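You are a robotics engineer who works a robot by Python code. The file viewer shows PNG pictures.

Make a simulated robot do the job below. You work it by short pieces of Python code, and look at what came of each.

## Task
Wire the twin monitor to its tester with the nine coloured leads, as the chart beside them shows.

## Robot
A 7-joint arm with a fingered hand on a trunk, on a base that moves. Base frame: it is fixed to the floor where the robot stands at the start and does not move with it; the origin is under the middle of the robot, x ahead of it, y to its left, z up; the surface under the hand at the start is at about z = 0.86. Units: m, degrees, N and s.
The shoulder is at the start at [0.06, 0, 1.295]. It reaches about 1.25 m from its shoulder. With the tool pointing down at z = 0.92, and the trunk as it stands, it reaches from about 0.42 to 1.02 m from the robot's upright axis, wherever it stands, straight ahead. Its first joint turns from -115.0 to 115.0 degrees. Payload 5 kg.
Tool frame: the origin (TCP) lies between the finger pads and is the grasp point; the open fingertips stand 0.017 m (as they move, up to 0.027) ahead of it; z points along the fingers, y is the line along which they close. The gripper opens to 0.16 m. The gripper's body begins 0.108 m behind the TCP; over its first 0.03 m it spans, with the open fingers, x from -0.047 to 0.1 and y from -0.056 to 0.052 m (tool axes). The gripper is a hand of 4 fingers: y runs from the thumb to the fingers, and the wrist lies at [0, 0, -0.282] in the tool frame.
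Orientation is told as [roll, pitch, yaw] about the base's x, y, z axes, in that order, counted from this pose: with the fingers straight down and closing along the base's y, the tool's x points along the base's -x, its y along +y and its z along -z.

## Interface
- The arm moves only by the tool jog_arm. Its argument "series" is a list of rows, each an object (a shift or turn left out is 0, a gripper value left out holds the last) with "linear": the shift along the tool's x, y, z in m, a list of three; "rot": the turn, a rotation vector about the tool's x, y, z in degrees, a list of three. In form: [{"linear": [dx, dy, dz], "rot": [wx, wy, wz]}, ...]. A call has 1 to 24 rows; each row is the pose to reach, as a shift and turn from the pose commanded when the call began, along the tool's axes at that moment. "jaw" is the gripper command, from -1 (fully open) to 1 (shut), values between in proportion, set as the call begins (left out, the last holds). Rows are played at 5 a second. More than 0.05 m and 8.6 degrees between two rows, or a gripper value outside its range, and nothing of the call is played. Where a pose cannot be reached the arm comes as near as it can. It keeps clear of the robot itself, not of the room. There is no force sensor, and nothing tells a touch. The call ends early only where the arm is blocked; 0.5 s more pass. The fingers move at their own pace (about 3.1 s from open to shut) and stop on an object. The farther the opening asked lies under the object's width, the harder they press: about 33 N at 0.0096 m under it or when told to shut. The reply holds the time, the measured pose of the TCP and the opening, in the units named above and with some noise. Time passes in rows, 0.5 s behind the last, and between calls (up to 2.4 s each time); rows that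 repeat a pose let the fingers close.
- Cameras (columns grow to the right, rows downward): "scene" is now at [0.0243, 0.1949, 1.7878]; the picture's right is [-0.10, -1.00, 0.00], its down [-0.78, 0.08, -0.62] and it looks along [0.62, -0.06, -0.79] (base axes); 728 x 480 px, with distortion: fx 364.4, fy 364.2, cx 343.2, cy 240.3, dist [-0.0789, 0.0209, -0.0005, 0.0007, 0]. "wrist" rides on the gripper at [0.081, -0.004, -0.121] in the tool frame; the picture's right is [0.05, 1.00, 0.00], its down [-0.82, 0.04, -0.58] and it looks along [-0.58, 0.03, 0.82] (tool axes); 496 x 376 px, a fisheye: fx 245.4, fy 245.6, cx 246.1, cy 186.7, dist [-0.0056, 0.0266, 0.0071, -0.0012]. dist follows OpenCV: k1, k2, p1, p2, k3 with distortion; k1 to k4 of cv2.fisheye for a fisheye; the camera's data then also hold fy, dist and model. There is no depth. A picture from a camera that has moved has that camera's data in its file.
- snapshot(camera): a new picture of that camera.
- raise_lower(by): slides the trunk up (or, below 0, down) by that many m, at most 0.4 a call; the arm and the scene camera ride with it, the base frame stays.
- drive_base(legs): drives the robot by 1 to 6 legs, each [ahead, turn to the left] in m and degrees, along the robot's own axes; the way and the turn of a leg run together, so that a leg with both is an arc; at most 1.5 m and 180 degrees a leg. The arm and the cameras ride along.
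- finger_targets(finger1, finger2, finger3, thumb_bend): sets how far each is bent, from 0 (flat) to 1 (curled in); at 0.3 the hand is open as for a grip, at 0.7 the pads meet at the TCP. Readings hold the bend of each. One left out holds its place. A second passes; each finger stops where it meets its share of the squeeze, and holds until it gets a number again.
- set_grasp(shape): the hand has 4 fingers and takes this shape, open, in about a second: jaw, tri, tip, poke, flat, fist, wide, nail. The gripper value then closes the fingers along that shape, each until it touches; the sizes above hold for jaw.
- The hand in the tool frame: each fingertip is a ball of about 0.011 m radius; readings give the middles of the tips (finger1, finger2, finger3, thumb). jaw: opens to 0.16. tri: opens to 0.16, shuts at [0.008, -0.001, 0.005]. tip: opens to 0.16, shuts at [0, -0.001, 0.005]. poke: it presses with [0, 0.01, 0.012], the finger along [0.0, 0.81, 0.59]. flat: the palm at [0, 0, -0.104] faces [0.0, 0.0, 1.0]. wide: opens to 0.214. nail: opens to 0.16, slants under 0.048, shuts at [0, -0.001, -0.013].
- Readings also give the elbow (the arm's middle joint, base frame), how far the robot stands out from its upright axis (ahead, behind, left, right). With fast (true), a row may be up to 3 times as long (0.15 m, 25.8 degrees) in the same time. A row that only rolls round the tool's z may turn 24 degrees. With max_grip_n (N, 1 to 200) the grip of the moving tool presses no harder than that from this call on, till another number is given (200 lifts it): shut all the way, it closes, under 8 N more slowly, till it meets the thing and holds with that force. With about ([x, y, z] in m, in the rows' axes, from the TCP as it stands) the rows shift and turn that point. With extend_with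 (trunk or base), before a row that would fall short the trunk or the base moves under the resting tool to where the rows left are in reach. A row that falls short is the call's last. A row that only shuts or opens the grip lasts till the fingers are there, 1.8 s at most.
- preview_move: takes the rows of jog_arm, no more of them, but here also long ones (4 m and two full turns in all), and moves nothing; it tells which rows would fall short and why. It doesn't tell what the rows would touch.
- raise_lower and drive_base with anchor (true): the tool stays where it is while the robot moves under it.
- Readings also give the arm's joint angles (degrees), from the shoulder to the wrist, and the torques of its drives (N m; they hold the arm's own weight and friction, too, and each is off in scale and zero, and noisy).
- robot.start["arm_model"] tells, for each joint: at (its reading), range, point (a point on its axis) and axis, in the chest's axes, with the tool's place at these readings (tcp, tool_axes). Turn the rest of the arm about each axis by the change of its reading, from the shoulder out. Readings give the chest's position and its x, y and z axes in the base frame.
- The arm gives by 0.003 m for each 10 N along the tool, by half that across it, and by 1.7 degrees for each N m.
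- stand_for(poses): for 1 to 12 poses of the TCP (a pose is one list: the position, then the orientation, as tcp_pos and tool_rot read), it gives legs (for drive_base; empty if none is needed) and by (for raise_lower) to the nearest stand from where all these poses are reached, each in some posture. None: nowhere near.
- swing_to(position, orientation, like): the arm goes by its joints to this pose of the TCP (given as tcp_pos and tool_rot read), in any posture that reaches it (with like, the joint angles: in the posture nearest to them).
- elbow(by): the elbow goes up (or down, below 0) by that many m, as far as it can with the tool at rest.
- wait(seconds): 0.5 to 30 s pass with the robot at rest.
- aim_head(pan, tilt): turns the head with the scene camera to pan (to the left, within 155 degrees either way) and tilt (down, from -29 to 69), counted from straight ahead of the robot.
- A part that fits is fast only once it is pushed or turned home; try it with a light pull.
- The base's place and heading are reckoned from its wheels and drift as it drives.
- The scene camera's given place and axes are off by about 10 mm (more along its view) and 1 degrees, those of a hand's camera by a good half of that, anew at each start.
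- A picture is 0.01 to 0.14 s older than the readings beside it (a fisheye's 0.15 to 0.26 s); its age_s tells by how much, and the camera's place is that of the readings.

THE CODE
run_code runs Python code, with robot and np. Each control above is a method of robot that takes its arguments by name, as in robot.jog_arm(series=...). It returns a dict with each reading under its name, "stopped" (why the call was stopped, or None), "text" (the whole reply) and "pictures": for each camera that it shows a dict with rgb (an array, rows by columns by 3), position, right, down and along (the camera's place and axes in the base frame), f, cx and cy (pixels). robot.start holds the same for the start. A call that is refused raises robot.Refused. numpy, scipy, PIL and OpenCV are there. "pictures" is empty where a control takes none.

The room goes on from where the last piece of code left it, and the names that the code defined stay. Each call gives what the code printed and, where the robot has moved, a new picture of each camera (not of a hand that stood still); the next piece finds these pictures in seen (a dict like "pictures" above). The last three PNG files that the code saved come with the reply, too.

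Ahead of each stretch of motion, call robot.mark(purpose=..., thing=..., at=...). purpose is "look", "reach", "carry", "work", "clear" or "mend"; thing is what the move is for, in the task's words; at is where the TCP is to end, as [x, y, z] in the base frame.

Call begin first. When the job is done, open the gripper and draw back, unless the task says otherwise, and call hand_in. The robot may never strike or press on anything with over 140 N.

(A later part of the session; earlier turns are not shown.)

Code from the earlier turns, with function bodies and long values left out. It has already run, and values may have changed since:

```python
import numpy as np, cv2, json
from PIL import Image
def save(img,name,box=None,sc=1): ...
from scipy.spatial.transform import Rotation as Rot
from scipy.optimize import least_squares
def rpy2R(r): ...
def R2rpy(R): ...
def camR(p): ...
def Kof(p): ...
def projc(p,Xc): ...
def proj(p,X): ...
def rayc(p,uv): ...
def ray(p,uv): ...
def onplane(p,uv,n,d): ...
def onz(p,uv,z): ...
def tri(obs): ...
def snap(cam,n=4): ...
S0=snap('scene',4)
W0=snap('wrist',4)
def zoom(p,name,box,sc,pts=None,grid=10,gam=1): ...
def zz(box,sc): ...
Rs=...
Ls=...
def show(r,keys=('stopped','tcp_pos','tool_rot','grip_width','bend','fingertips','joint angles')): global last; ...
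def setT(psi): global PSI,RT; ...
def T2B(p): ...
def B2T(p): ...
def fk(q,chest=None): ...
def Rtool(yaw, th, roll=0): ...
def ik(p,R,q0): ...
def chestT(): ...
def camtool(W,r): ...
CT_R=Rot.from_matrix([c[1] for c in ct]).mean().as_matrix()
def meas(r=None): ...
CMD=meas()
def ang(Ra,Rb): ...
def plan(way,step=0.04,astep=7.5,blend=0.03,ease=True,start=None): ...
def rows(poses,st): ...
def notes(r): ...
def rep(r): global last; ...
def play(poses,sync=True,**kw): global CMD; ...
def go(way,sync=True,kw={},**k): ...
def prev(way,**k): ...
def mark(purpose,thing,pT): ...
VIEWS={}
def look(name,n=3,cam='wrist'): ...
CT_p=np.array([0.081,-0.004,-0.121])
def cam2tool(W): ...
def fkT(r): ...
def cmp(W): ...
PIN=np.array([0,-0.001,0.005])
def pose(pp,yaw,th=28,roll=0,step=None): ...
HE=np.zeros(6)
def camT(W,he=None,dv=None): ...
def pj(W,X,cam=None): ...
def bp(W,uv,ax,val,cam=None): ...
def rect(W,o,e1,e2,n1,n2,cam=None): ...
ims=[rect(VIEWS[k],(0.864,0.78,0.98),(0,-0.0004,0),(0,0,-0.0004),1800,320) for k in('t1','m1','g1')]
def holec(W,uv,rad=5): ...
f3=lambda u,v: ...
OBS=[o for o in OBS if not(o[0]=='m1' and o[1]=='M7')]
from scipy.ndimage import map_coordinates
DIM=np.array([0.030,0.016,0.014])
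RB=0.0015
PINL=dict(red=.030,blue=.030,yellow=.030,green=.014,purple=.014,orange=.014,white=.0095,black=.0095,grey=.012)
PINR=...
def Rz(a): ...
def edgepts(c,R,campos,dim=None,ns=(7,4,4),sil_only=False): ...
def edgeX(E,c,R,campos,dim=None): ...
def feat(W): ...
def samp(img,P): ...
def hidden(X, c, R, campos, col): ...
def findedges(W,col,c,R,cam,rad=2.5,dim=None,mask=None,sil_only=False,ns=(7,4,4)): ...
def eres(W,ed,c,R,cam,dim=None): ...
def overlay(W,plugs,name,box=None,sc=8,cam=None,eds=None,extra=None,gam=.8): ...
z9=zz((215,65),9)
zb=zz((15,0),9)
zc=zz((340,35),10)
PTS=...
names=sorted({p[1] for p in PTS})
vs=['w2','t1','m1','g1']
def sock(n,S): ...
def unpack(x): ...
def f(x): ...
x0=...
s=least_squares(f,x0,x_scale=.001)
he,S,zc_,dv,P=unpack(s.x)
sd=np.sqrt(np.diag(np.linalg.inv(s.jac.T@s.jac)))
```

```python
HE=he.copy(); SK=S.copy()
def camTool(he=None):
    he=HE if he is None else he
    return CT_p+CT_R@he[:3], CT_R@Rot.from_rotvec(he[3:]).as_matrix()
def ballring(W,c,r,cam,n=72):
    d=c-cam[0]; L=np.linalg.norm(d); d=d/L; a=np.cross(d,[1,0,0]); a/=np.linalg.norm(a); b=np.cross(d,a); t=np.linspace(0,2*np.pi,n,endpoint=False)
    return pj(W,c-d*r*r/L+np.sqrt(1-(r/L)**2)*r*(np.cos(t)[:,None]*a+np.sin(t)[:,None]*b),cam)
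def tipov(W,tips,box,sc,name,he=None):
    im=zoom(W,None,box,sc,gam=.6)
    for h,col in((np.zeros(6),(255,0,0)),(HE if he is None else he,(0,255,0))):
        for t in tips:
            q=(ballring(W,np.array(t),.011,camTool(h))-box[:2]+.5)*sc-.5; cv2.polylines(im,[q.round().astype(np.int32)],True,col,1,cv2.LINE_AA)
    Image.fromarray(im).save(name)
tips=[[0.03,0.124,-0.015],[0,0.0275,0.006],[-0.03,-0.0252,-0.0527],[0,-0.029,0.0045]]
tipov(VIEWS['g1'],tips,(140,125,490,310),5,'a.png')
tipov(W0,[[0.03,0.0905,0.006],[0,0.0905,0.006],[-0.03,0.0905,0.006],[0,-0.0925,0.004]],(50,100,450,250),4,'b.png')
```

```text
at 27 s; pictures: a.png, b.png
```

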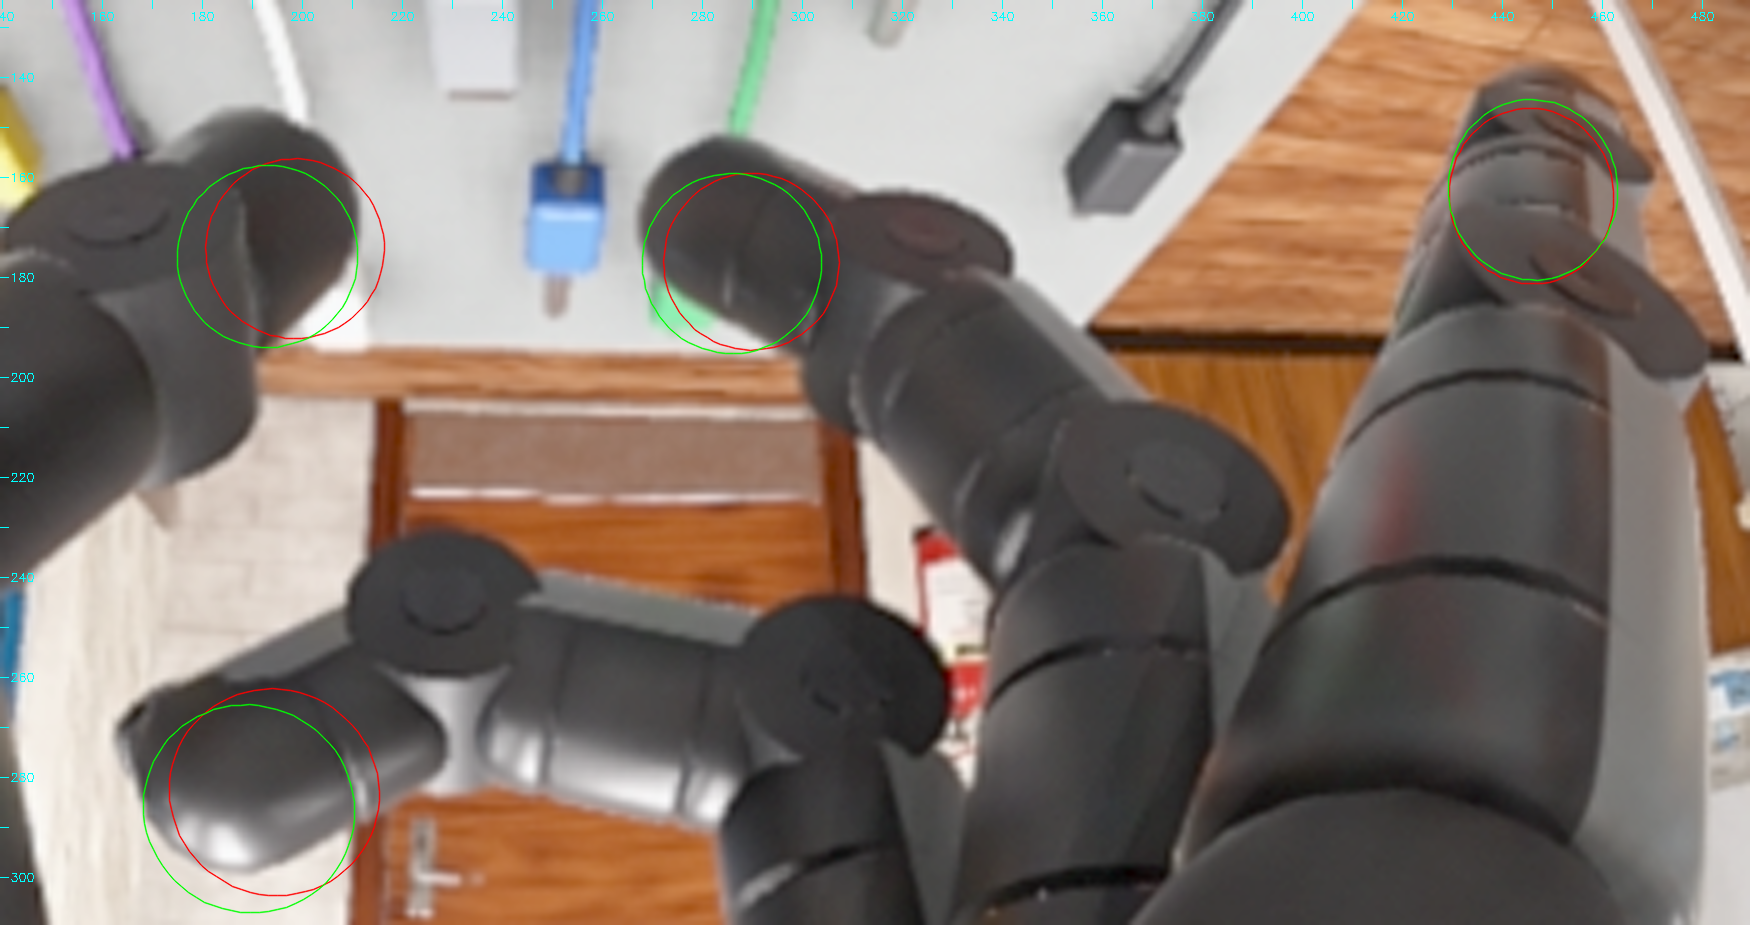

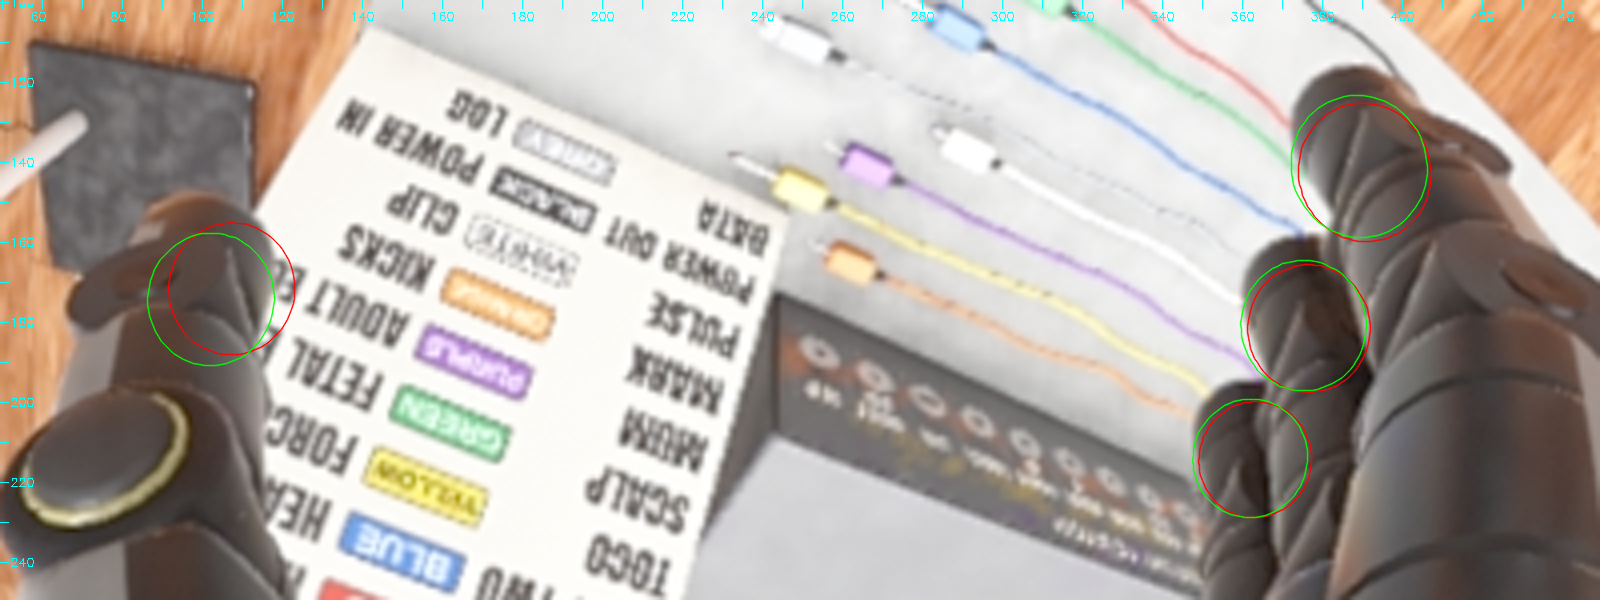

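```python
def tipedges(W,c,r,a0,a1,n=14):
    g=W['rgb'].astype(float).mean(2); out=[]
    for a in np.radians(np.linspace(a0,a1,n)):
        s=np.arange(r-5,r+5,.25); d=np.array([np.cos(a),np.sin(a)]); P=np.array(c)+s[:,None]*d
        v=map_coordinates(g,[P[:,1],P[:,0]],order=1); lo,hi=v[:8].mean(),v[-8:].mean()
        if hi-lo>40: out.append(np.array(c)+d*np.interp((lo+hi)/2,np.maximum.accumulate(v),s))
    return np.array(out)
def circ(P):
    s=least_squares(lambda x:np.hypot(*(P-x[:2]).T)-x[2],np.r_[P.mean(0),18],loss='soft_l1',f_scale=.2); return s.x,np.abs(s.fun).mean()
TE=[]
for k,c,r,a0,a1,t in[('g1',(286,170),18,140,270,tips[1]),('g1',(193,165),18,-90,40,tips[3]),('w2',(286,170),18,140,270,tips[1]),('w2',(193,165),18,-90,40,tips[3]),('w2',(188,278),21,70,170,tips[2])]:
    P=tipedges(VIEWS[k],c,r,a0,a1); print(k,len(P),circ(P),pj(W0,t,camTool())); TE.append((np.array(t),P))
for c,r,a0,a1,t in[((388,134),17,160,280,[0.03,0.0905,0.006]),((375,174),16,170,270,[0,0.0905,0.006]),((362,209),14,170,260,[-0.03,0.0905,0.006]),((100,164),16,-90,10,[0,-0.0925,0.004])]:
    P=tipedges(W0,c,r,a0,a1); print(len(P),circ(P) if len(P)>4 else '',pj(W0,t,camTool())); TE.append((np.array(t),P))
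def tipres(he,dt,rt):
    p,R=camTool(he); r=[]
    for i,(t,P) in enumerate(TE):
        if len(P)==0: continue
        d=rayc(W0,P)@R.T; r.append((np.linalg.norm(np.cross(d,t+dt[i]-p),axis=1)-rt[int(t[1]<0 and abs(t[0])<.01)])/.0004)
    return np.concatenate(r+[dt.ravel()/.0009,(rt-.011)/.0007])
nT=len(TE)
def f2(x): return np.r_[f(x[:len(x0)]),tipres(x[:6],x[len(x0):-2].reshape(-1,3),x[-2:])]
s2=least_squares(f2,np.r_[s.x,np.zeros(3*nT),.011,.011],x_scale=.001); he,S,zc_,dv,P=unpack(s2.x[:len(x0)]); sd=np.sqrt(np.diag(np.linalg.inv(s2.jac.T@s2.jac)))
print('cost',s2.cost,len(s2.fun)); print('he',he,sd[:6]); print('S',S,sd[6:14]); print('zc',zc_,sd[14]); print(dv*1000); print(s2.x[len(x0):-2].reshape(-1,3)*1000,s2.x[-2:])
HE=he.copy();SK=S.copy(); PL={n:np.r_[p,zc_] for n,p in zip(names,P)}; DV={k:dv[i] for i,k in enumerate(vs)}
```

```text
g1 14 (array([284.4585, 169.2341,  17.1971]), np.float64(0.13644054785137172)) [[285.8903 177.2344]]
g1 14 (array([190.3398, 167.7843,  21.1039]), np.float64(0.17773690005864268)) [[193.0209 175.8075]]
w2 14 (array([284.4031, 168.9739,  17.2511]), np.float64(0.1683441299407689)) [[285.8903 177.2344]]
w2 14 (array([190.4866, 167.6708,  20.7608]), np.float64(0.1165899969749132)) [[193.0209 175.8075]]
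w2 7 (array([189.582 , 276.4042,  23.1292]), np.float64(0.583269270368266)) [[189.3288 286.2487]]
14 (array([388.0602, 131.5818,  15.8725]), np.float64(0.1349020098819763)) [[389.2394 141.129 ]]
14 (array([374.6472, 172.8642,  14.5587]), np.float64(0.12369867474781669)) [[375.3566 180.9156]]
14 (array([361.6549, 207.8127,  13.5304]), np.float64(0.0596987099578486)) [[362.0223 214.0803]]
10 (array([105.2444, 162.0424,  11.6952]), np.float64(0.21622913387428344)) [[102.29   174.3701]]
cost 40.91287028924902 264
he [ 0.0042  0.0026  0.0023 -0.0103 -0.0046  0.0108] [0.0005 0.0006 0.0006 0.0034 0.0023 0.0014]
S [ 0.8734  0.6208 -0.0088  0.8702  0.2602 -0.009   0.9118  0.036 ] [0.001  0.0009 0.0025 0.001  0.0008 0.0027 0.0008 0.0001]
zc 0.8677272155301784 0.0012460916274922521
[[-0.3291 -0.4754 -0.4847 -0.9743  0.8203 -0.2631]
 [ 0.3036  0.9827 -0.1775  0.5928 -0.0926  0.9415]
 [-0.8278  0.4399  0.0773  0.785   0.3828  1.2695]
 [ 0.8533 -0.9472  0.585   0.751  -0.5024 -1.6619]]
[[ 0.1363 -0.1566  0.0446]
 [ 0.4146 -0.0227 -0.0035]
 [ 0.249  -0.2203  0.1339]
 [ 0.4259 -0.1568  0.0458]
 [-0.3575  0.0353 -0.7823]
 [ 0.7508  0.4202  0.014 ]
 [ 0.2883  0.4842 -0.1014]
 [-0.1109  0.4253 -0.3005]
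 [ 0.6501 -0.8063 -0.0888]] [0.0105 0.012 ]
at 27 s; pictures: none, as the robot has not moved
```

```python
use=[('g1','redL'),('g1','greyL'),('g1','blueL'),('g1','blackL'),('g1','yellowL'),('t1','purpleR'),('t1','yellowR'),('t1','orangeR'),('m1','purpleL'),('m1','yellowL'),('m1','orangeL'),('w2','redR'),('w2','blueR'),('w2','purpleR'),('w2','greenR')]
pn=sorted({u[1] for u in use}); YAW={n:(90. if n[-1]=='L' else -90.) for n in PL}
y=np.r_[DIM,.8677,np.array([[*PL[n][:2],YAW[n]*.001] for n in pn]).ravel()]
cams={k:camT(VIEWS[k],HE,DV[k]) for k in vs}
def pp(y,n): q=y[4+3*pn.index(n):][:3]; return np.r_[q[:2],y[3]],Rz(q[2]*1000)
for it in range(4):
    eds=[findedges(VIEWS[k],n[:-1],*pp(y,n),cams[k],rad=2.5 if it<2 else 1.5,dim=y[:3]) for k,n in use]
    g=lambda y:np.concatenate([eres(VIEWS[k],e,*pp(y,n),cams[k],y[:3]) for (k,n),e in zip(use,eds)])
    sy=least_squares(g,y,loss='cauchy',f_scale=.3,x_scale=.001); y=sy.x; print(y[:4],np.median(np.abs(sy.fun)))
for n in pn: PL[n]=pp(y,n)[0]; YAW[n]=y[4+3*pn.index(n)+2]*1000; print(n,PL[n],YAW[n])
DIM=y[:3].copy()
overlay(VIEWS['g1'],[(n[:-1],PL[n],Rz(YAW[n])) for k,n in use[:4]],'a.png',(215,65,385,195),9,cams['g1'],eds[:4])
overlay(VIEWS['m1'],[(n[:-1],PL[n],Rz(YAW[n])) for k,n in use[8:11]],'b.png',(340,35,470,125),10,cams['m1'],eds[8:11])
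overlay(VIEWS['t1'],[(n[:-1],PL[n],Rz(YAW[n])) for k,n in use[5:8]]+[(n[:-1],PL[n],Rz(YAW[n])) for n in('greyR','whiteR')],'c.png',(15,0,185,105),9,cams['t1'],eds[5:8])
```

```text
[0.0269 0.0155 0.0124 0.8652] 0.2035700351189862
[0.0269 0.0156 0.0124 0.8649] 0.18224640100032008
[0.0269 0.0156 0.0125 0.8648] 0.16701580890814893
[0.0269 0.0156 0.0125 0.8648] 0.16888171015655284
blackL [0.5772 0.6939 0.8648] 91.97240383142825
blueL [0.6912 0.7292 0.8648] 89.36811473190245
blueR [0.6857 0.0957 0.8648] -91.58729567360768
greenR [0.6466 0.1224 0.8648] -91.72433772448132
greyL [0.7102 0.6631 0.8648] 88.15947113055414
orangeL [0.8395 0.7523 0.8648] 89.79406580064757
orangeR [0.8345 0.1167 0.8648] -91.45517682017719
purpleL [0.7821 0.7295 0.8648] 88.53042713320166
purpleR [0.7762 0.0939 0.8648] -89.66847608317691
redL [0.6388 0.6202 0.8648] 90.66165768100005
redR [ 0.6262 -0.012   0.8648] -92.42653667907324
yellowL [0.8122 0.7041 0.8648] 89.415186738819
yellowR [0.8065 0.0682 0.8648] -90.24694916372387
at 27 s; pictures: a.png, b.png, c.png
```

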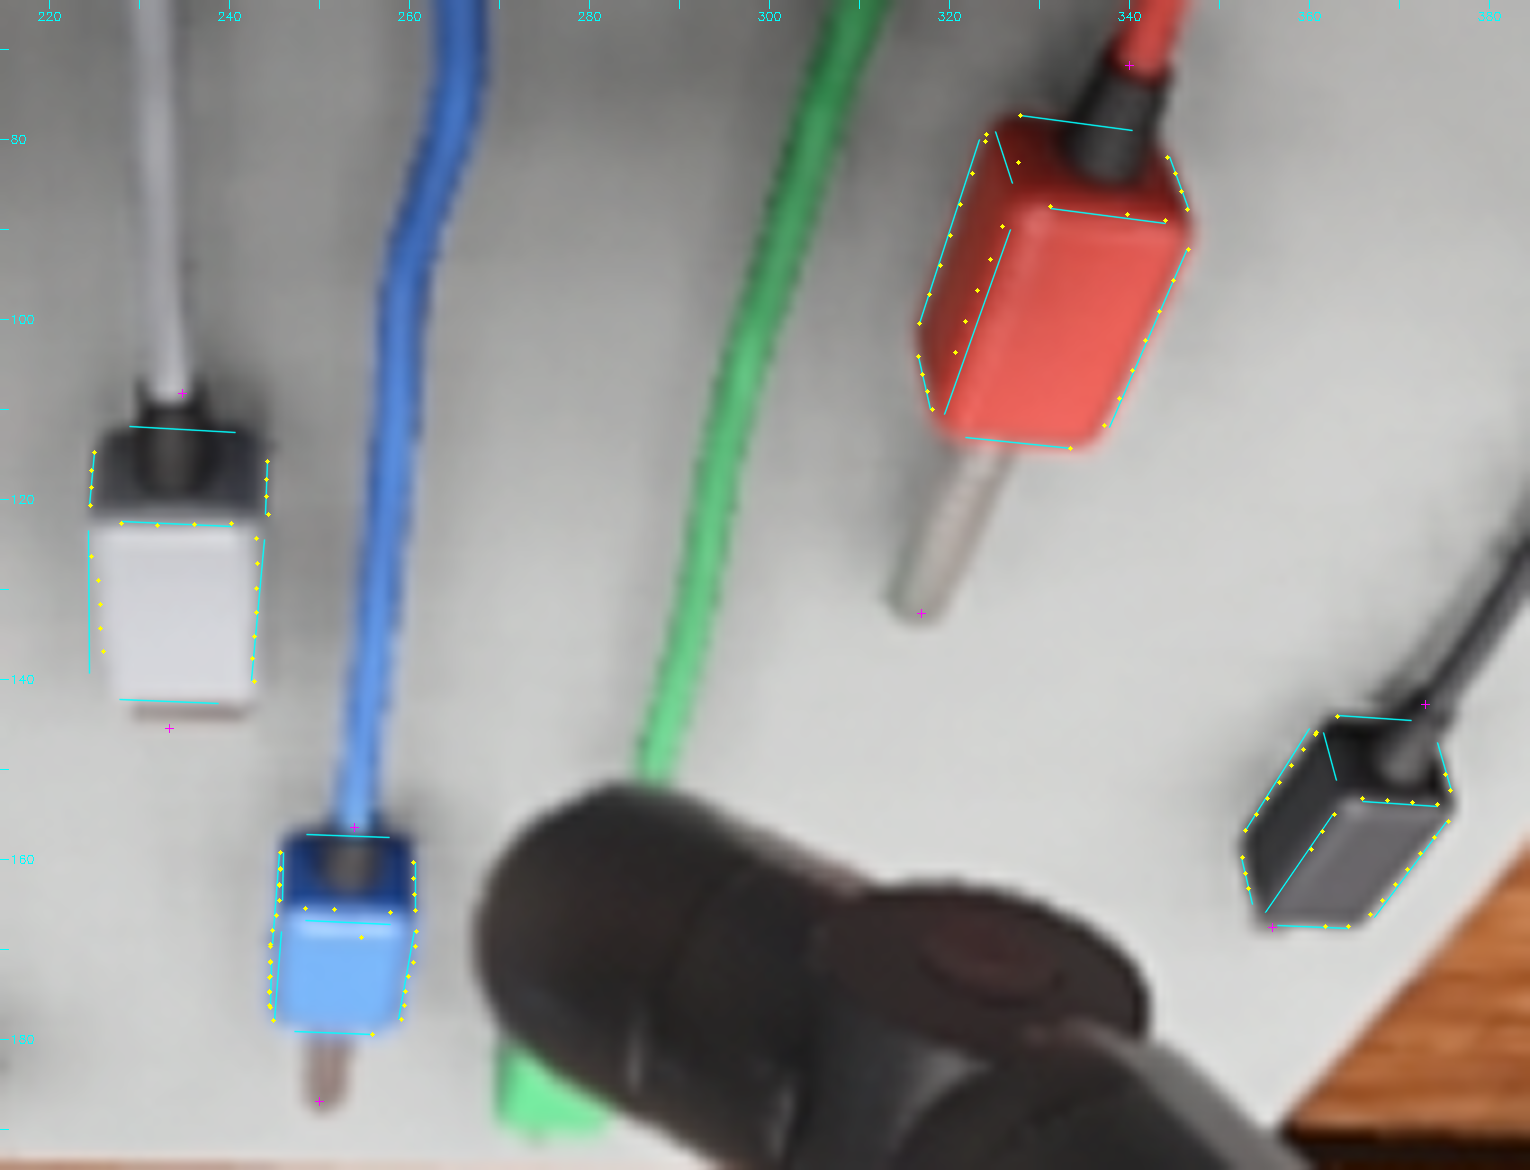

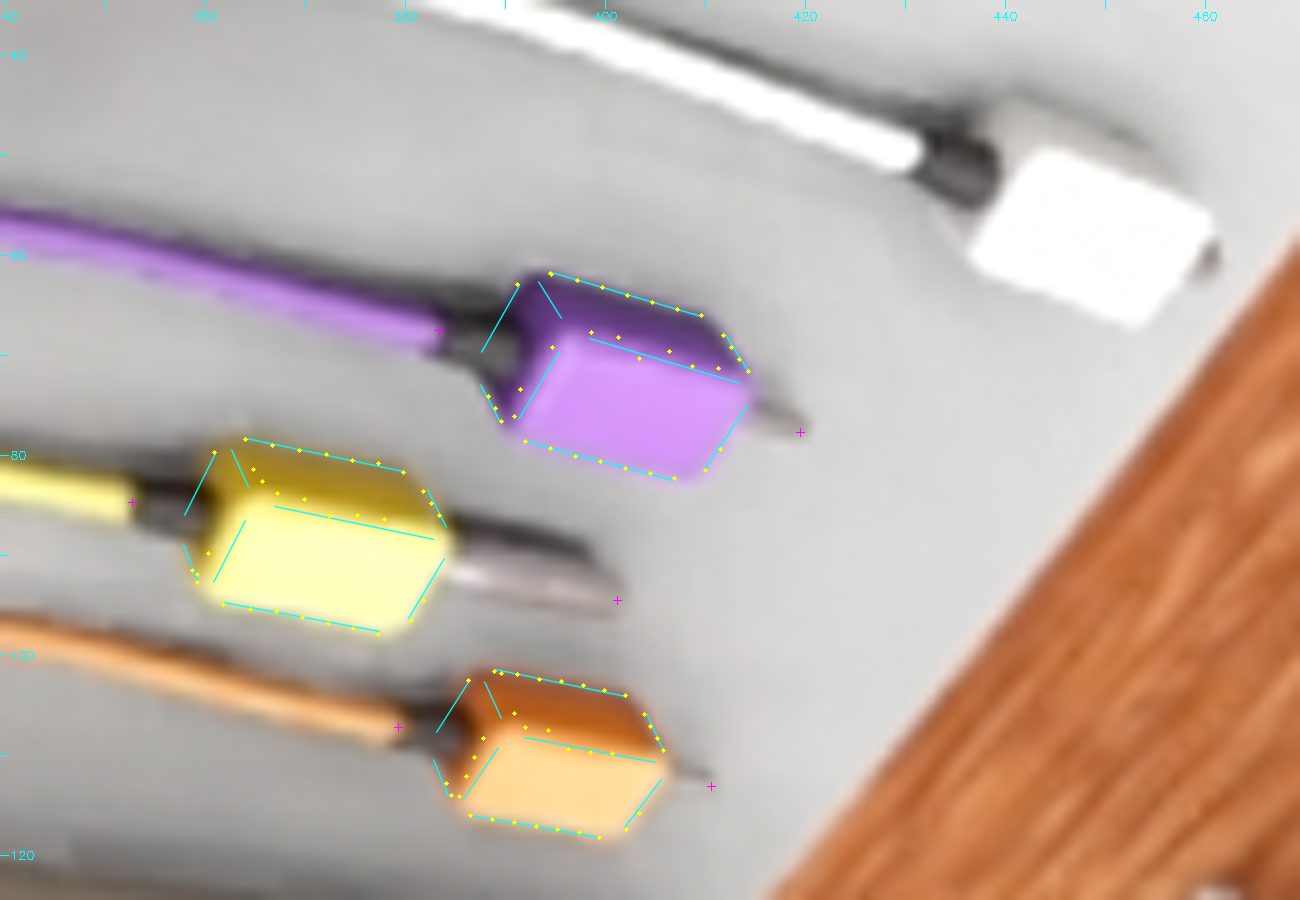

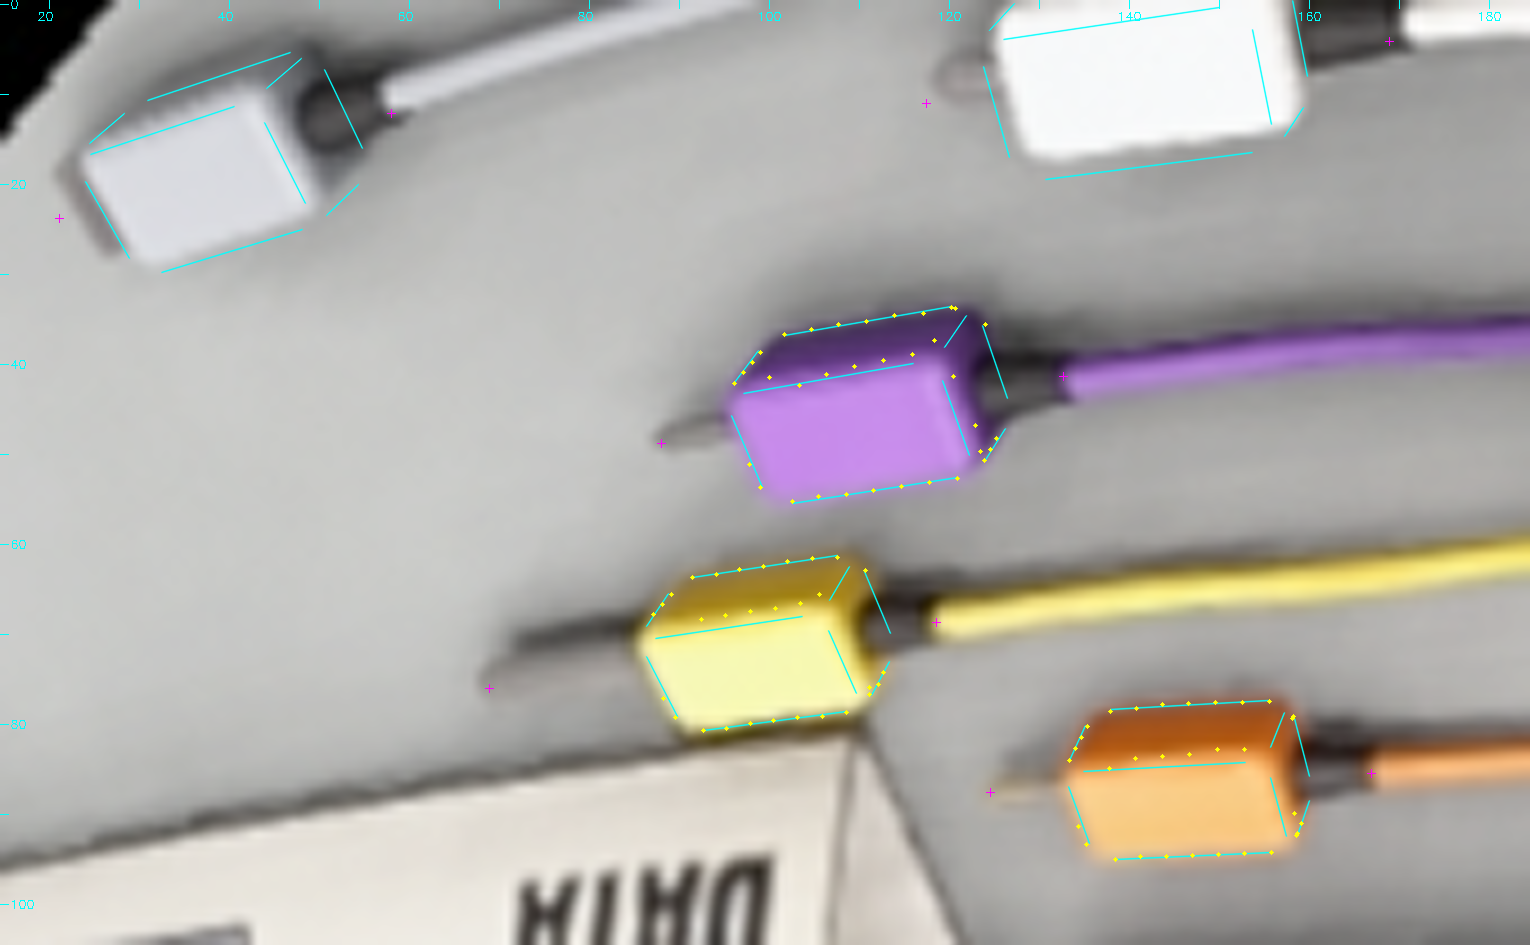

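```python
def jointBA(vs,use,fixdim=None,iters=2,sp=.0007,sr=.0015):
    global HE,SK,DIM,ZC
    pn=sorted({u[1] for u in use}); nv=len(vs); nT=len(TE)
    x=np.r_[HE,SK,ZC,DIM,np.array([DV.get(k,np.zeros(6)) for k in vs]).ravel(),np.array([[*PL[n][:2],YAW[n]*.001] for n in pn]).ravel(),np.zeros(3*nT),.0105,.012]
    def un(x):
        i=18+6*nv; j=i+3*len(pn); return x[:6],x[6:14],x[14],x[15:18],x[18:i].reshape(-1,6),x[i:j].reshape(-1,3),x[j:-2].reshape(-1,3),x[-2:]
    for it in range(iters):
        he,S,zc,dim,dv,P,dt,rt=un(x); cams={k:camT(VIEWS[k],he,dv[i]) for i,k in enumerate(vs)}
        eds=[findedges(VIEWS[k],n[:-1],np.r_[P[pn.index(n),:2],zc],Rz(P[pn.index(n),2]*1000),cams[k],rad=1.8,dim=dim,sil_only=True) for k,n in use]
        def F(x):
            he,S,zc,dim,dv,P,dt,rt=un(x); cams={k:camT(VIEWS[k],he,dv[i]) for i,k in enumerate(vs)}
            r=[he[:3]/.005,he[3:]/.01,(dv[:,:3]/sp).ravel(),(dv[:,3:]/sr).ravel(),tipres(he,dt,rt),[(S[7]-.036)/.00003]]
            for k,n,uv in OBS:
                if k in vs: r.append((pj(VIEWS[k],sock(n,S),cams[k])[0]-uv)/.2)
            for (k,n),e in zip(use,eds):
                q=P[pn.index(n)]; z=eres(VIEWS[k],e,np.r_[q[:2],zc],Rz(q[2]*1000),cams[k],dim)/.5; r.append(z/np.sqrt(1+.5*z*z)**.5)
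            return np.concatenate(r)
        s=least_squares(F,x,x_scale=.001,max_nfev=8); x=s.x
    he,S,zc,dim,dv,P,dt,rt=un(x); sd=np.sqrt(np.diag(np.linalg.pinv(s.jac.T@s.jac)))
    print('cost',s.cost,len(s.fun)); print('he',he,sd[:6]); print('S',S,sd[6:14]); print('zc',zc,sd[14],'dim',dim); print(dv*1000)
    HE=he.copy();SK=S.copy();ZC=zc;DIM=dim.copy()
    for i,k in enumerate(vs): DV[k]=dv[i].copy()
    for n,q in zip(pn,P): PL[n]=np.r_[q[:2],zc]; YAW[n]=q[2]*1000; print(n,PL[n],round(YAW[n],1))
ZC=.8655
jointBA(vs,use)
```

```text
cost 64.92979998710891 571
he [ 0.0041  0.0028  0.0023 -0.0094 -0.0037  0.0113] [0.0005 0.0005 0.0006 0.003  0.0021 0.0013]
S [ 0.8731  0.6206 -0.0086  0.8699  0.2602 -0.0089  0.9118  0.036 ] [0.0007 0.0006 0.0024 0.0007 0.0007 0.0025 0.0007 0.    ]
zc 0.8649012344658255 0.0009992598108274125 dim [0.0268 0.0153 0.013 ]
[[-0.296  -0.2457 -0.7575 -0.8679  0.652  -0.0279]
 [ 0.3019  0.9483 -0.2044  0.2974 -0.1109  0.9364]
 [-0.9374  0.3017  0.1807  0.2     0.5881  1.0761]
 [ 0.9317 -1.0042  0.7813  0.7726  0.4464 -1.7369]]
blackL [0.5769 0.6941 0.8649] 90.3
blueL [0.691  0.7293 0.8649] 88.8
blueR [0.6855 0.0958 0.8649] -90.7
greenR [0.6465 0.123  0.8649] -90.9
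greyL [0.71   0.6618 0.8649] 88.7
orangeL [0.8391 0.7522 0.8649] 90.1
orangeR [0.8343 0.1167 0.8649] -91.4
purpleL [0.7818 0.7293 0.8649] 89.1
purpleR [0.776  0.094  0.8649] -90.0
redL [0.6386 0.6202 0.8649] 89.6
redR [ 0.6262 -0.0116  0.8649] -91.6
yellowL [0.812  0.7039 0.8649] 89.9
yellowR [0.8063 0.0683 0.8649] -90.5
at 27 s; pictures: none, as the robot has not moved
```

```python
ct=camTool()
for n,uv,x in[('f3 dip',f3(683,737),-.019),('f3 pip',f3(928,781),-.019),('f2 dip',f3(973,517),.011),('f2 pip',f3(1128,660),.011),('th ip',f3(490,508),.012),('th mp',f3(280,630),.013),('f1 dip',f3(1352,442),.041),('f1 pip',f3(1370,543),.041),('f3 dip top',f3(683,692),-.019),('f3 pip top',f3(928,731),-.019)]:
    print(n,bp(W0,uv,0,x,ct)[0])
```

```text
f3 dip [-0.019  -0.0052 -0.0386]
f3 pip [-0.019   0.036  -0.0479]
f2 dip [ 0.011   0.0454 -0.0128]
f2 pip [ 0.011   0.0605 -0.0504]
th ip [ 0.012  -0.0397 -0.0165]
th mp [ 0.013  -0.0632 -0.0516]
f1 dip [ 0.041   0.1102 -0.0286]
f1 pip [ 0.041   0.0826 -0.0619]
f3 dip top [-0.019  -0.0057 -0.0279]
f3 pip top [-0.019   0.038  -0.0367]
at 27 s; pictures: none, as the robot has not moved
```

```python
TH=30
def toolT(W,dv=None):
    p,R=camT(W,HE,dv); cp_,cR_=camTool(); Rt=R@cR_.T; return p-Rt@cp_,Rt
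def resync(W,dv=None):
    global CMD
    CMD=toolT(W,dv)
W=VIEWS['g1']; a=toolT(W,DV['g1']); print('actual-CMD',(a[0]-CMD[0])*1000,ang(a[1],CMD[1]))
CMD=((a[0]+CMD[0])/2,a[1])
def grasp_pt(c,yaw,z,back=.006): return np.r_[c[:2]-back*np.array([np.cos(np.radians(yaw)),np.sin(np.radians(yaw))]),z]
yw=89.
way=[pose(grasp_pt(PL['greyL'],yw,.895),yw,TH,step=.02),pose(grasp_pt(PL['greyL'],yw,.878),yw,TH,step=.008)]
mark('reach','grey lead, left plug',pose(grasp_pt(PL['greyL'],yw,.8705),yw,TH)[0]); go(way,sync=False)
W=look('g2'); cmp(W); a=toolT(W); print('cam tool-CMD',(a[0]-CMD[0])*1000,ang(a[1],CMD[1]))
overlay(W,[(n[:-1],PL[n],Rz(YAW[n])) for n in('greyL','redL','blueL')],'a.png',(150,90,400,230),6)
```

```text
actual-CMD [ 0.8839  1.1703 -0.6826] 0.7250904789925493
t 28.1 T [0.7056 0.6537 0.8823] q [15.9, 50.3, 57.3, 109.3, -30.8, 26.2, -128.5] bend [0.0, 0.62, 1.0, 0.62] stop None []
   err mm [-3.1767  0.3141 -0.0301] deg 0.33
read [0.7056 0.6537 0.8823] cam-read [ 1.0664  2.1743 -1.1226] 0.1 fk-read [-2.3666  1.8268 -0.2286] 0.12
cam tool-CMD [-2.1103  2.4884 -1.1527] 0.3519196817578677
at 28 s; pictures: scene, wrist, a.png
```

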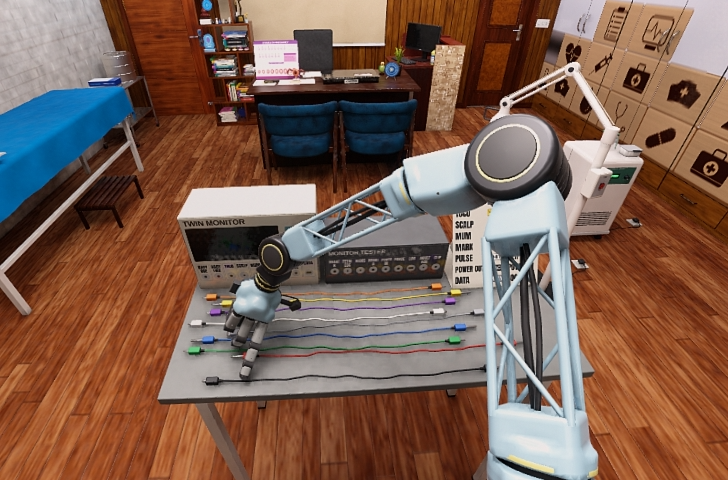

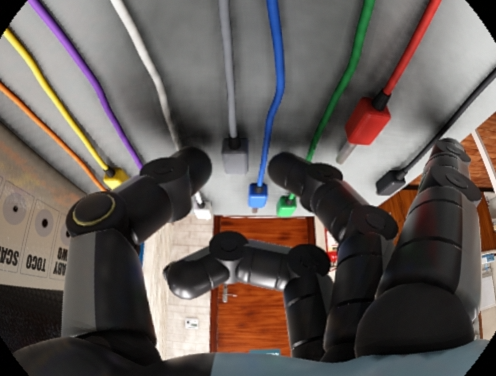

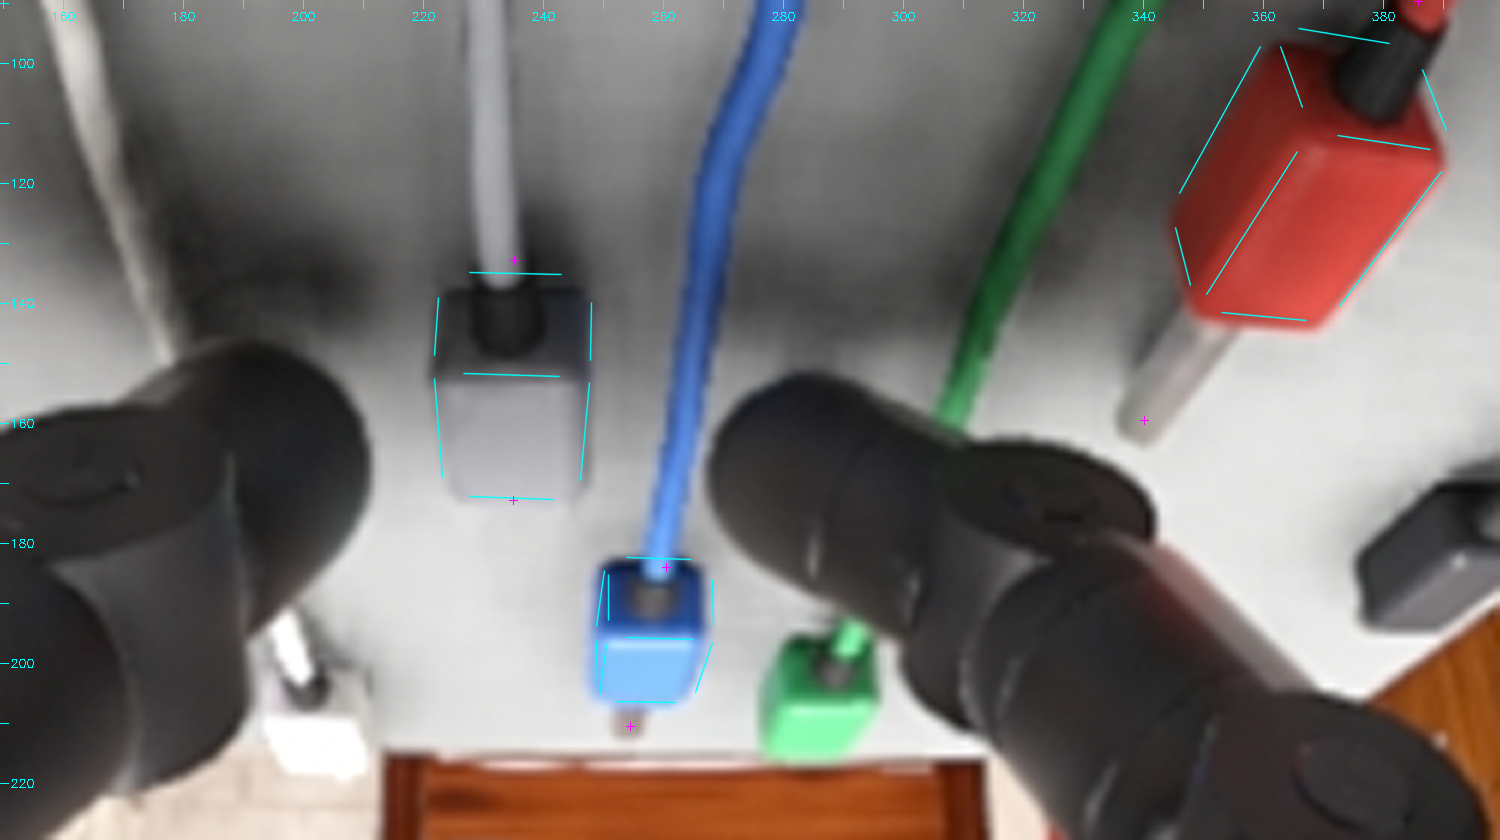

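```python
def autosock(key,names,cam=None,rad=5):
    W=VIEWS[key]; out=[]
    for n in names:
        uv0=pj(W,sock(n,SK),cam)[0]; uv=holec(W,uv0,rad); out.append((key,n,uv)); print(n,uv,uv-uv0)
    return out
OBS+=autosock('g2',['M3','M2'])
vs=vs+['g2']; use=use+[('g2','greyL'),('g2','redL'),('g2','blueL')]
DV['g2']=np.array([0,0,-.0007,0,0,0])
jointBA(vs,use)
W=VIEWS['g2']; a=toolT(W,DV['g2']); print('actual-CMD',(a[0]-CMD[0])*1000,ang(a[1],CMD[1]), 'pinch',a[0]+a[1]@PIN)
overlay(W,[(n[:-1],PL[n],Rz(YAW[n])) for n in('greyL','redL','blueL')],'a.png',(150,90,400,230),6,camT(W,HE,DV['g2']))
```

```text
M3 [ 14.897  208.6436] [-1.0858 -1.4697]
M2 [ 44.3788 222.6785] [-1.1644 -1.388 ]
cost 89.69186455044108 648
he [ 0.0041  0.0028  0.0026 -0.009  -0.0036  0.0114] [0.0004 0.0005 0.0005 0.0024 0.002  0.0012]
S [ 0.8735  0.6206 -0.0092  0.8702  0.2602 -0.0089  0.9114  0.036 ] [0.0006 0.0006 0.0022 0.0007 0.0007 0.0024 0.0006 0.    ]
zc 0.8651222809959171 0.0007953701029297376 dim [0.0268 0.0153 0.0128]
[[-0.2858 -0.102  -0.7011 -0.6355  0.576   0.0865]
 [ 0.3737  0.8576 -0.4237  0.1692  0.076   0.8075]
 [-0.787   0.2823 -0.0492  0.1899  0.6871  0.7274]
 [ 0.7537 -0.8923  1.0078  1.1903  2.5902 -4.9438]
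 [-0.0542 -0.1455  0.1664 -0.1724 -2.2437  3.532 ]]
blackL [0.5767 0.6952 0.8651] 89.8
blueL [0.6912 0.7306 0.8651] 88.7
blueR [0.6855 0.096  0.8651] -90.7
greenR [0.6465 0.1231 0.8651] -90.9
greyL [0.7096 0.6611 0.8651] 89.3
orangeL [0.8389 0.7517 0.8651] 90.0
orangeR [0.834  0.117  0.8651] -91.4
purpleL [0.7817 0.7289 0.8651] 89.0
purpleR [0.7759 0.0943 0.8651] -90.0
redL [0.6383 0.6212 0.8651] 89.3
redR [ 0.6262 -0.0113  0.8651] -91.6
yellowL [0.8118 0.7036 0.8651] 89.7
yellowR [0.8061 0.0687 0.8651] -90.5
actual-CMD [-2.4681  2.339  -1.0036] 0.3035087997583866 pinch [0.7074 0.6582 0.877 ]
at 28 s; pictures: a.png
```

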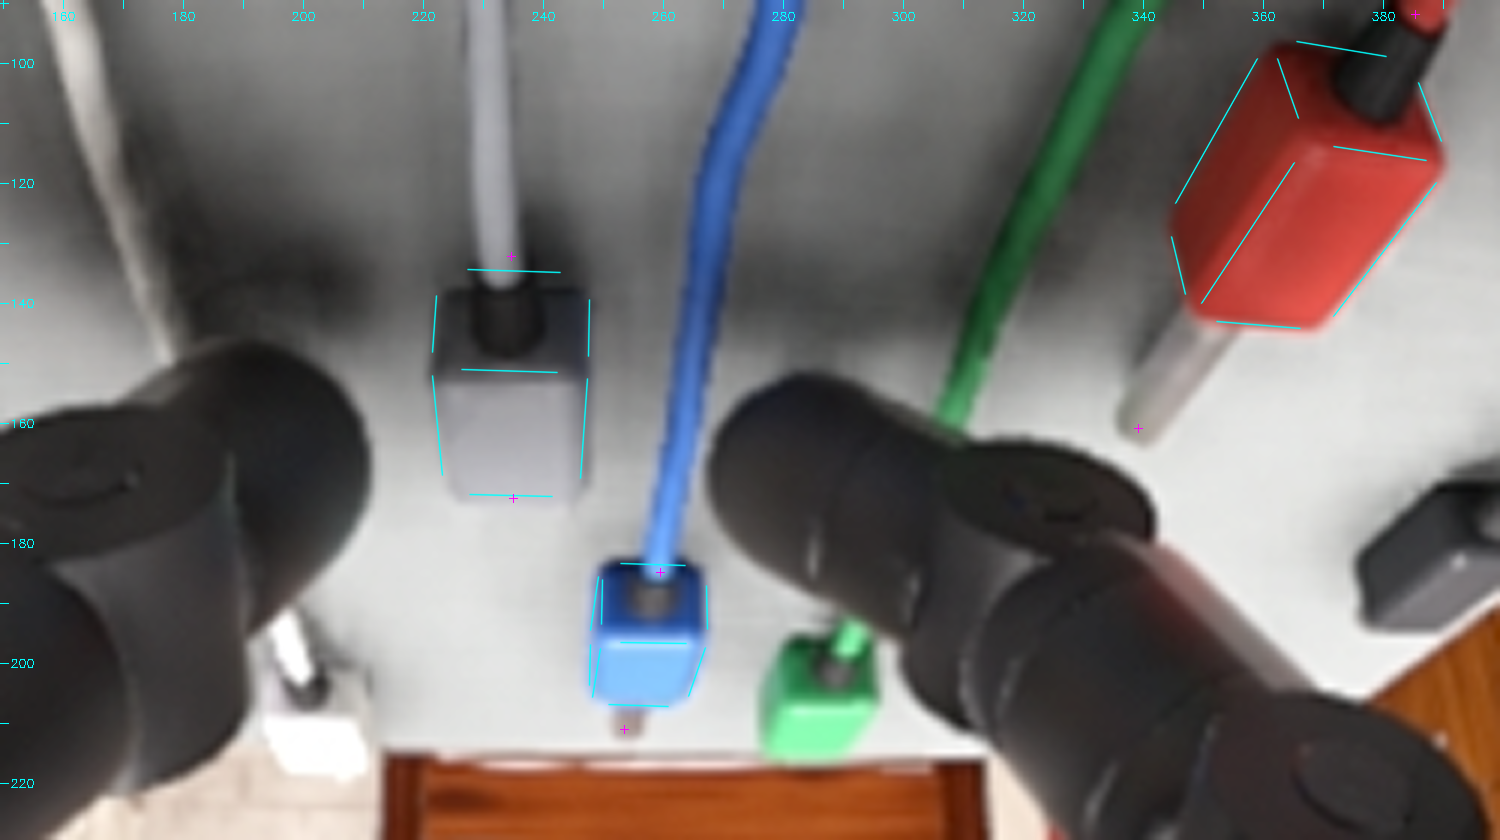

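```python
def nudge(d,step=.004,dR=None,**k):
    R=CMD[1] if dR is None else dR@CMD[1]
    return go([(CMD[0]+np.array(d,float),R,step)],sync=False,**k)
tq=lambda:print('   torques',last['joint torques'])
tq()
nudge([.002,-.0005,-.0072]); tq()
W=look('g3'); a=toolT(W); print('pinch',a[0]+a[1]@PIN)
r=robot.finger_targets(finger2=.72,thumb_bend=.72); rep(r); print(r['fingertips'],r['grip_width']); tq()
W=look('g4'); a=toolT(W); print('pinch',a[0]+a[1]@PIN)
Image.fromarray(np.vstack([zoom(VIEWS[k],None,(150,110,350,210),7,gam=.7) for k in('g3','g4')])).save('a.png')
```

```text
torques [-3.14, -24.15, 13.88, -9.55, 0.23, -0.74, 0.11]
t 28.8 T [0.709  0.6533 0.8797] q [15.8, 50.6, 56.9, 109.1, -31.2, 25.7, -128.6] bend [0.0, 0.62, 1.0, 0.62] stop None []
   err mm [-1.7842  0.4379  4.5699] deg 0.44
   torques [-2.77, -21.61, 5.79, -7.31, -0.1, 1.68, 0.27]
pinch [0.7113 0.6563 0.8741]
t 30.1 T [0.711  0.6532 0.8811] q [16.0, 50.6, 57.1, 109.0, -31.2, 25.6, -128.8] bend [0.0, 0.65, 1.0, 0.68] stop None []
[[0.0292, 0.1243, -0.0153], [-0.0004, 0.0187, 0.008], [-0.0294, -0.0252, -0.0527], [0.0004, -0.0183, 0.0046]] 0.1316
   torques [-3.19, -19.81, 8.41, -5.25, 0.3, 1.86, 0.22]
pinch [0.7137 0.6565 0.8752]
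at 30 s; pictures: scene, wrist, a.png
```

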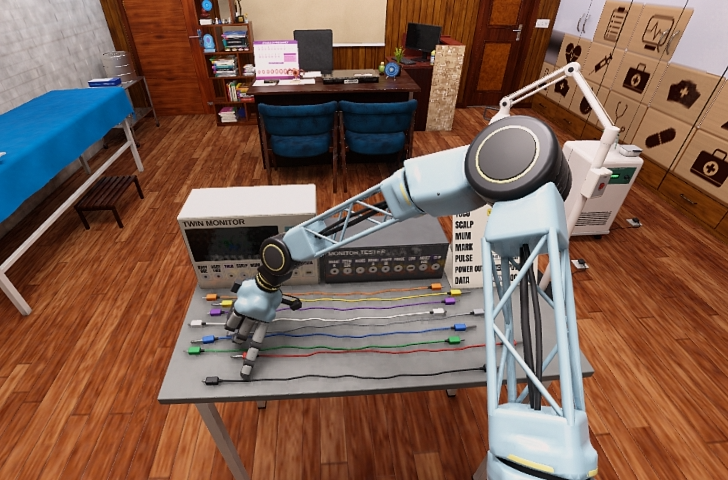

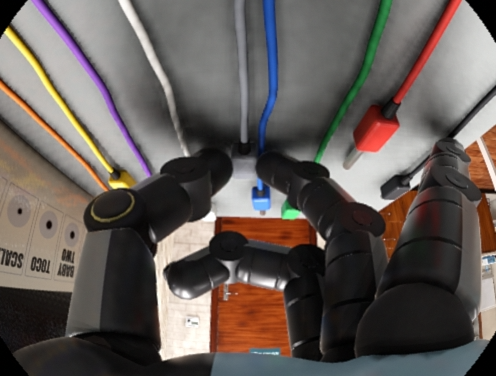

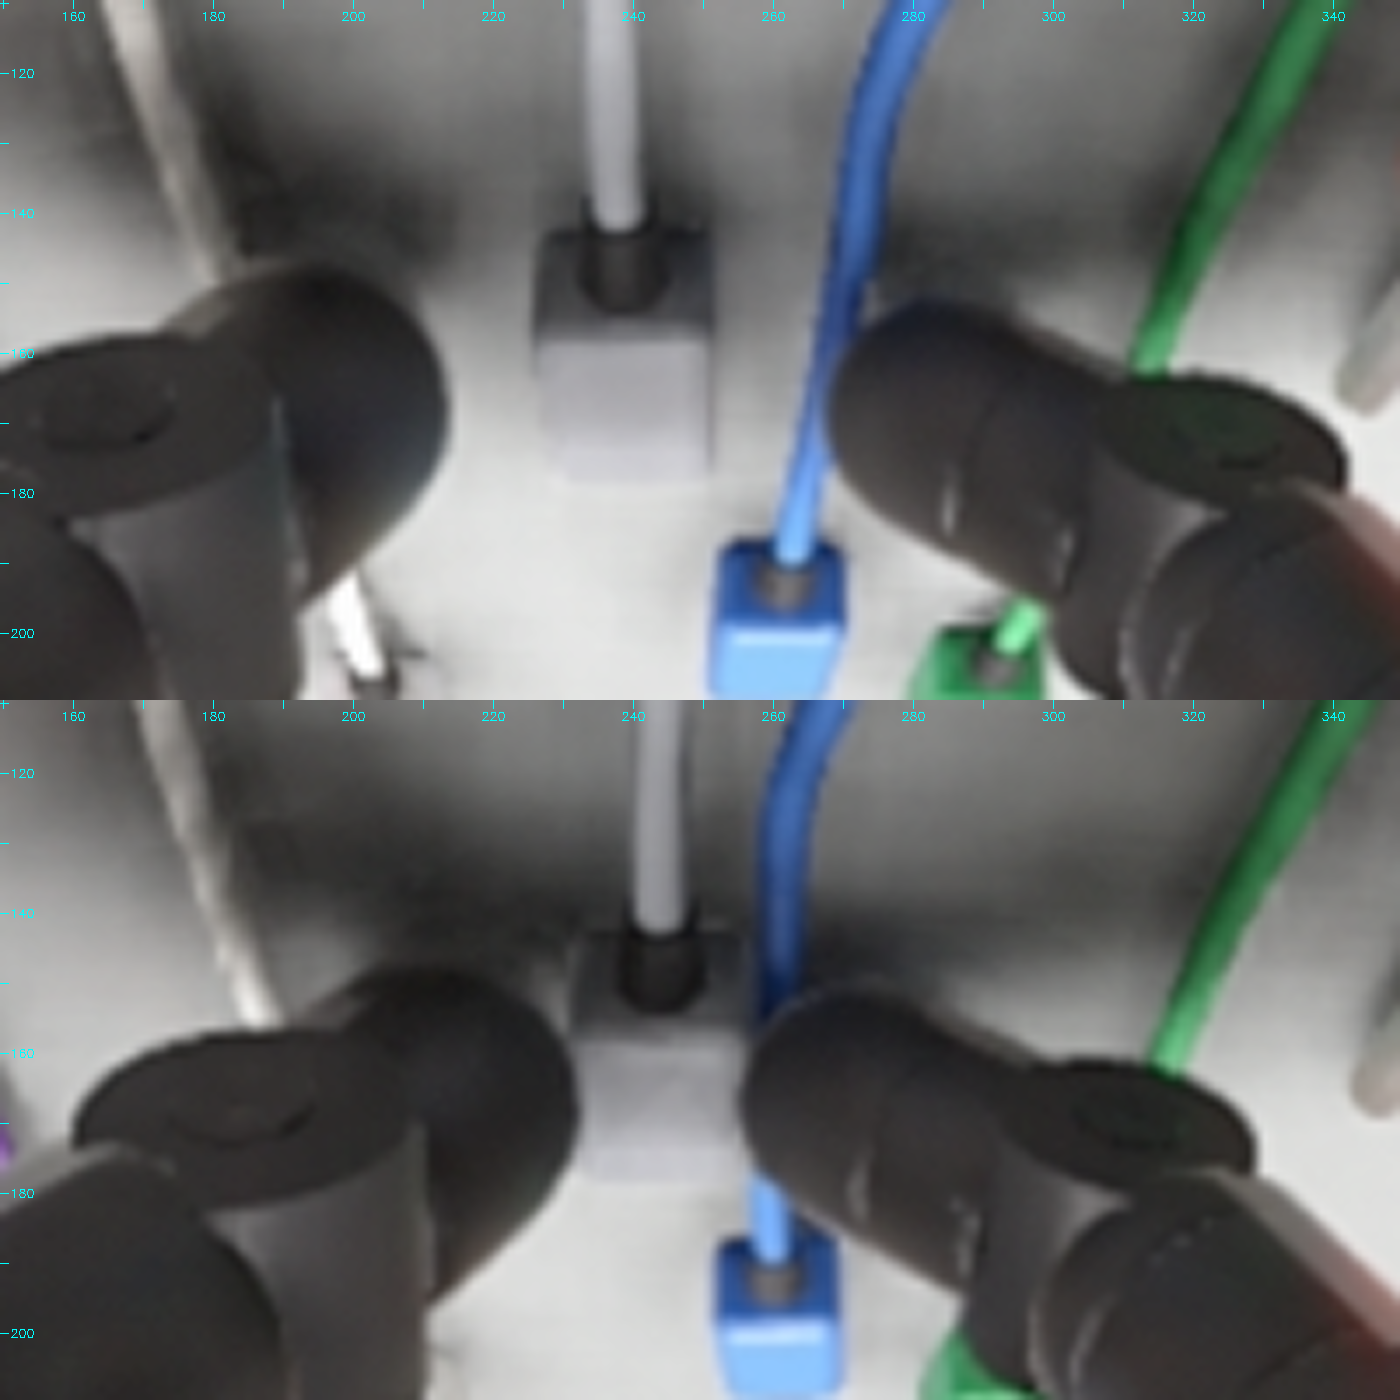

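```python
mark('carry','grey lead, left plug to DATA',CMD[0]+[0,0,.03])
nudge([0,0,.03],step=.008); tq(); print(last['fingertips'])
W=look('g5'); a=toolT(W); print('pinch',a[0]+a[1]@PIN)
Image.fromarray(np.vstack([zoom(VIEWS[k],None,(150,110,350,210),7,gam=.7) for k in('g4','g5')])).save('a.png')
```

```text
t 31.7 T [0.7106 0.6539 0.9049] q [17.0, 49.0, 58.8, 108.6, -28.5, 28.1, -130.1] bend [0.0, 0.63, 1.0, 0.7] stop None []
   err mm [-0.2068  1.0796 -0.2301] deg 0.45
   torques [-2.07, -22.28, 13.28, -10.07, 0.28, -0.61, 0.34]
[[0.0292, 0.1243, -0.0153], [-0.0002, 0.0236, 0.0091], [-0.0294, -0.0252, -0.0527], [0.0002, -0.0109, 0.0084]]
pinch [0.7117 0.655  0.8986]
at 32 s; pictures: scene, wrist, a.png
```

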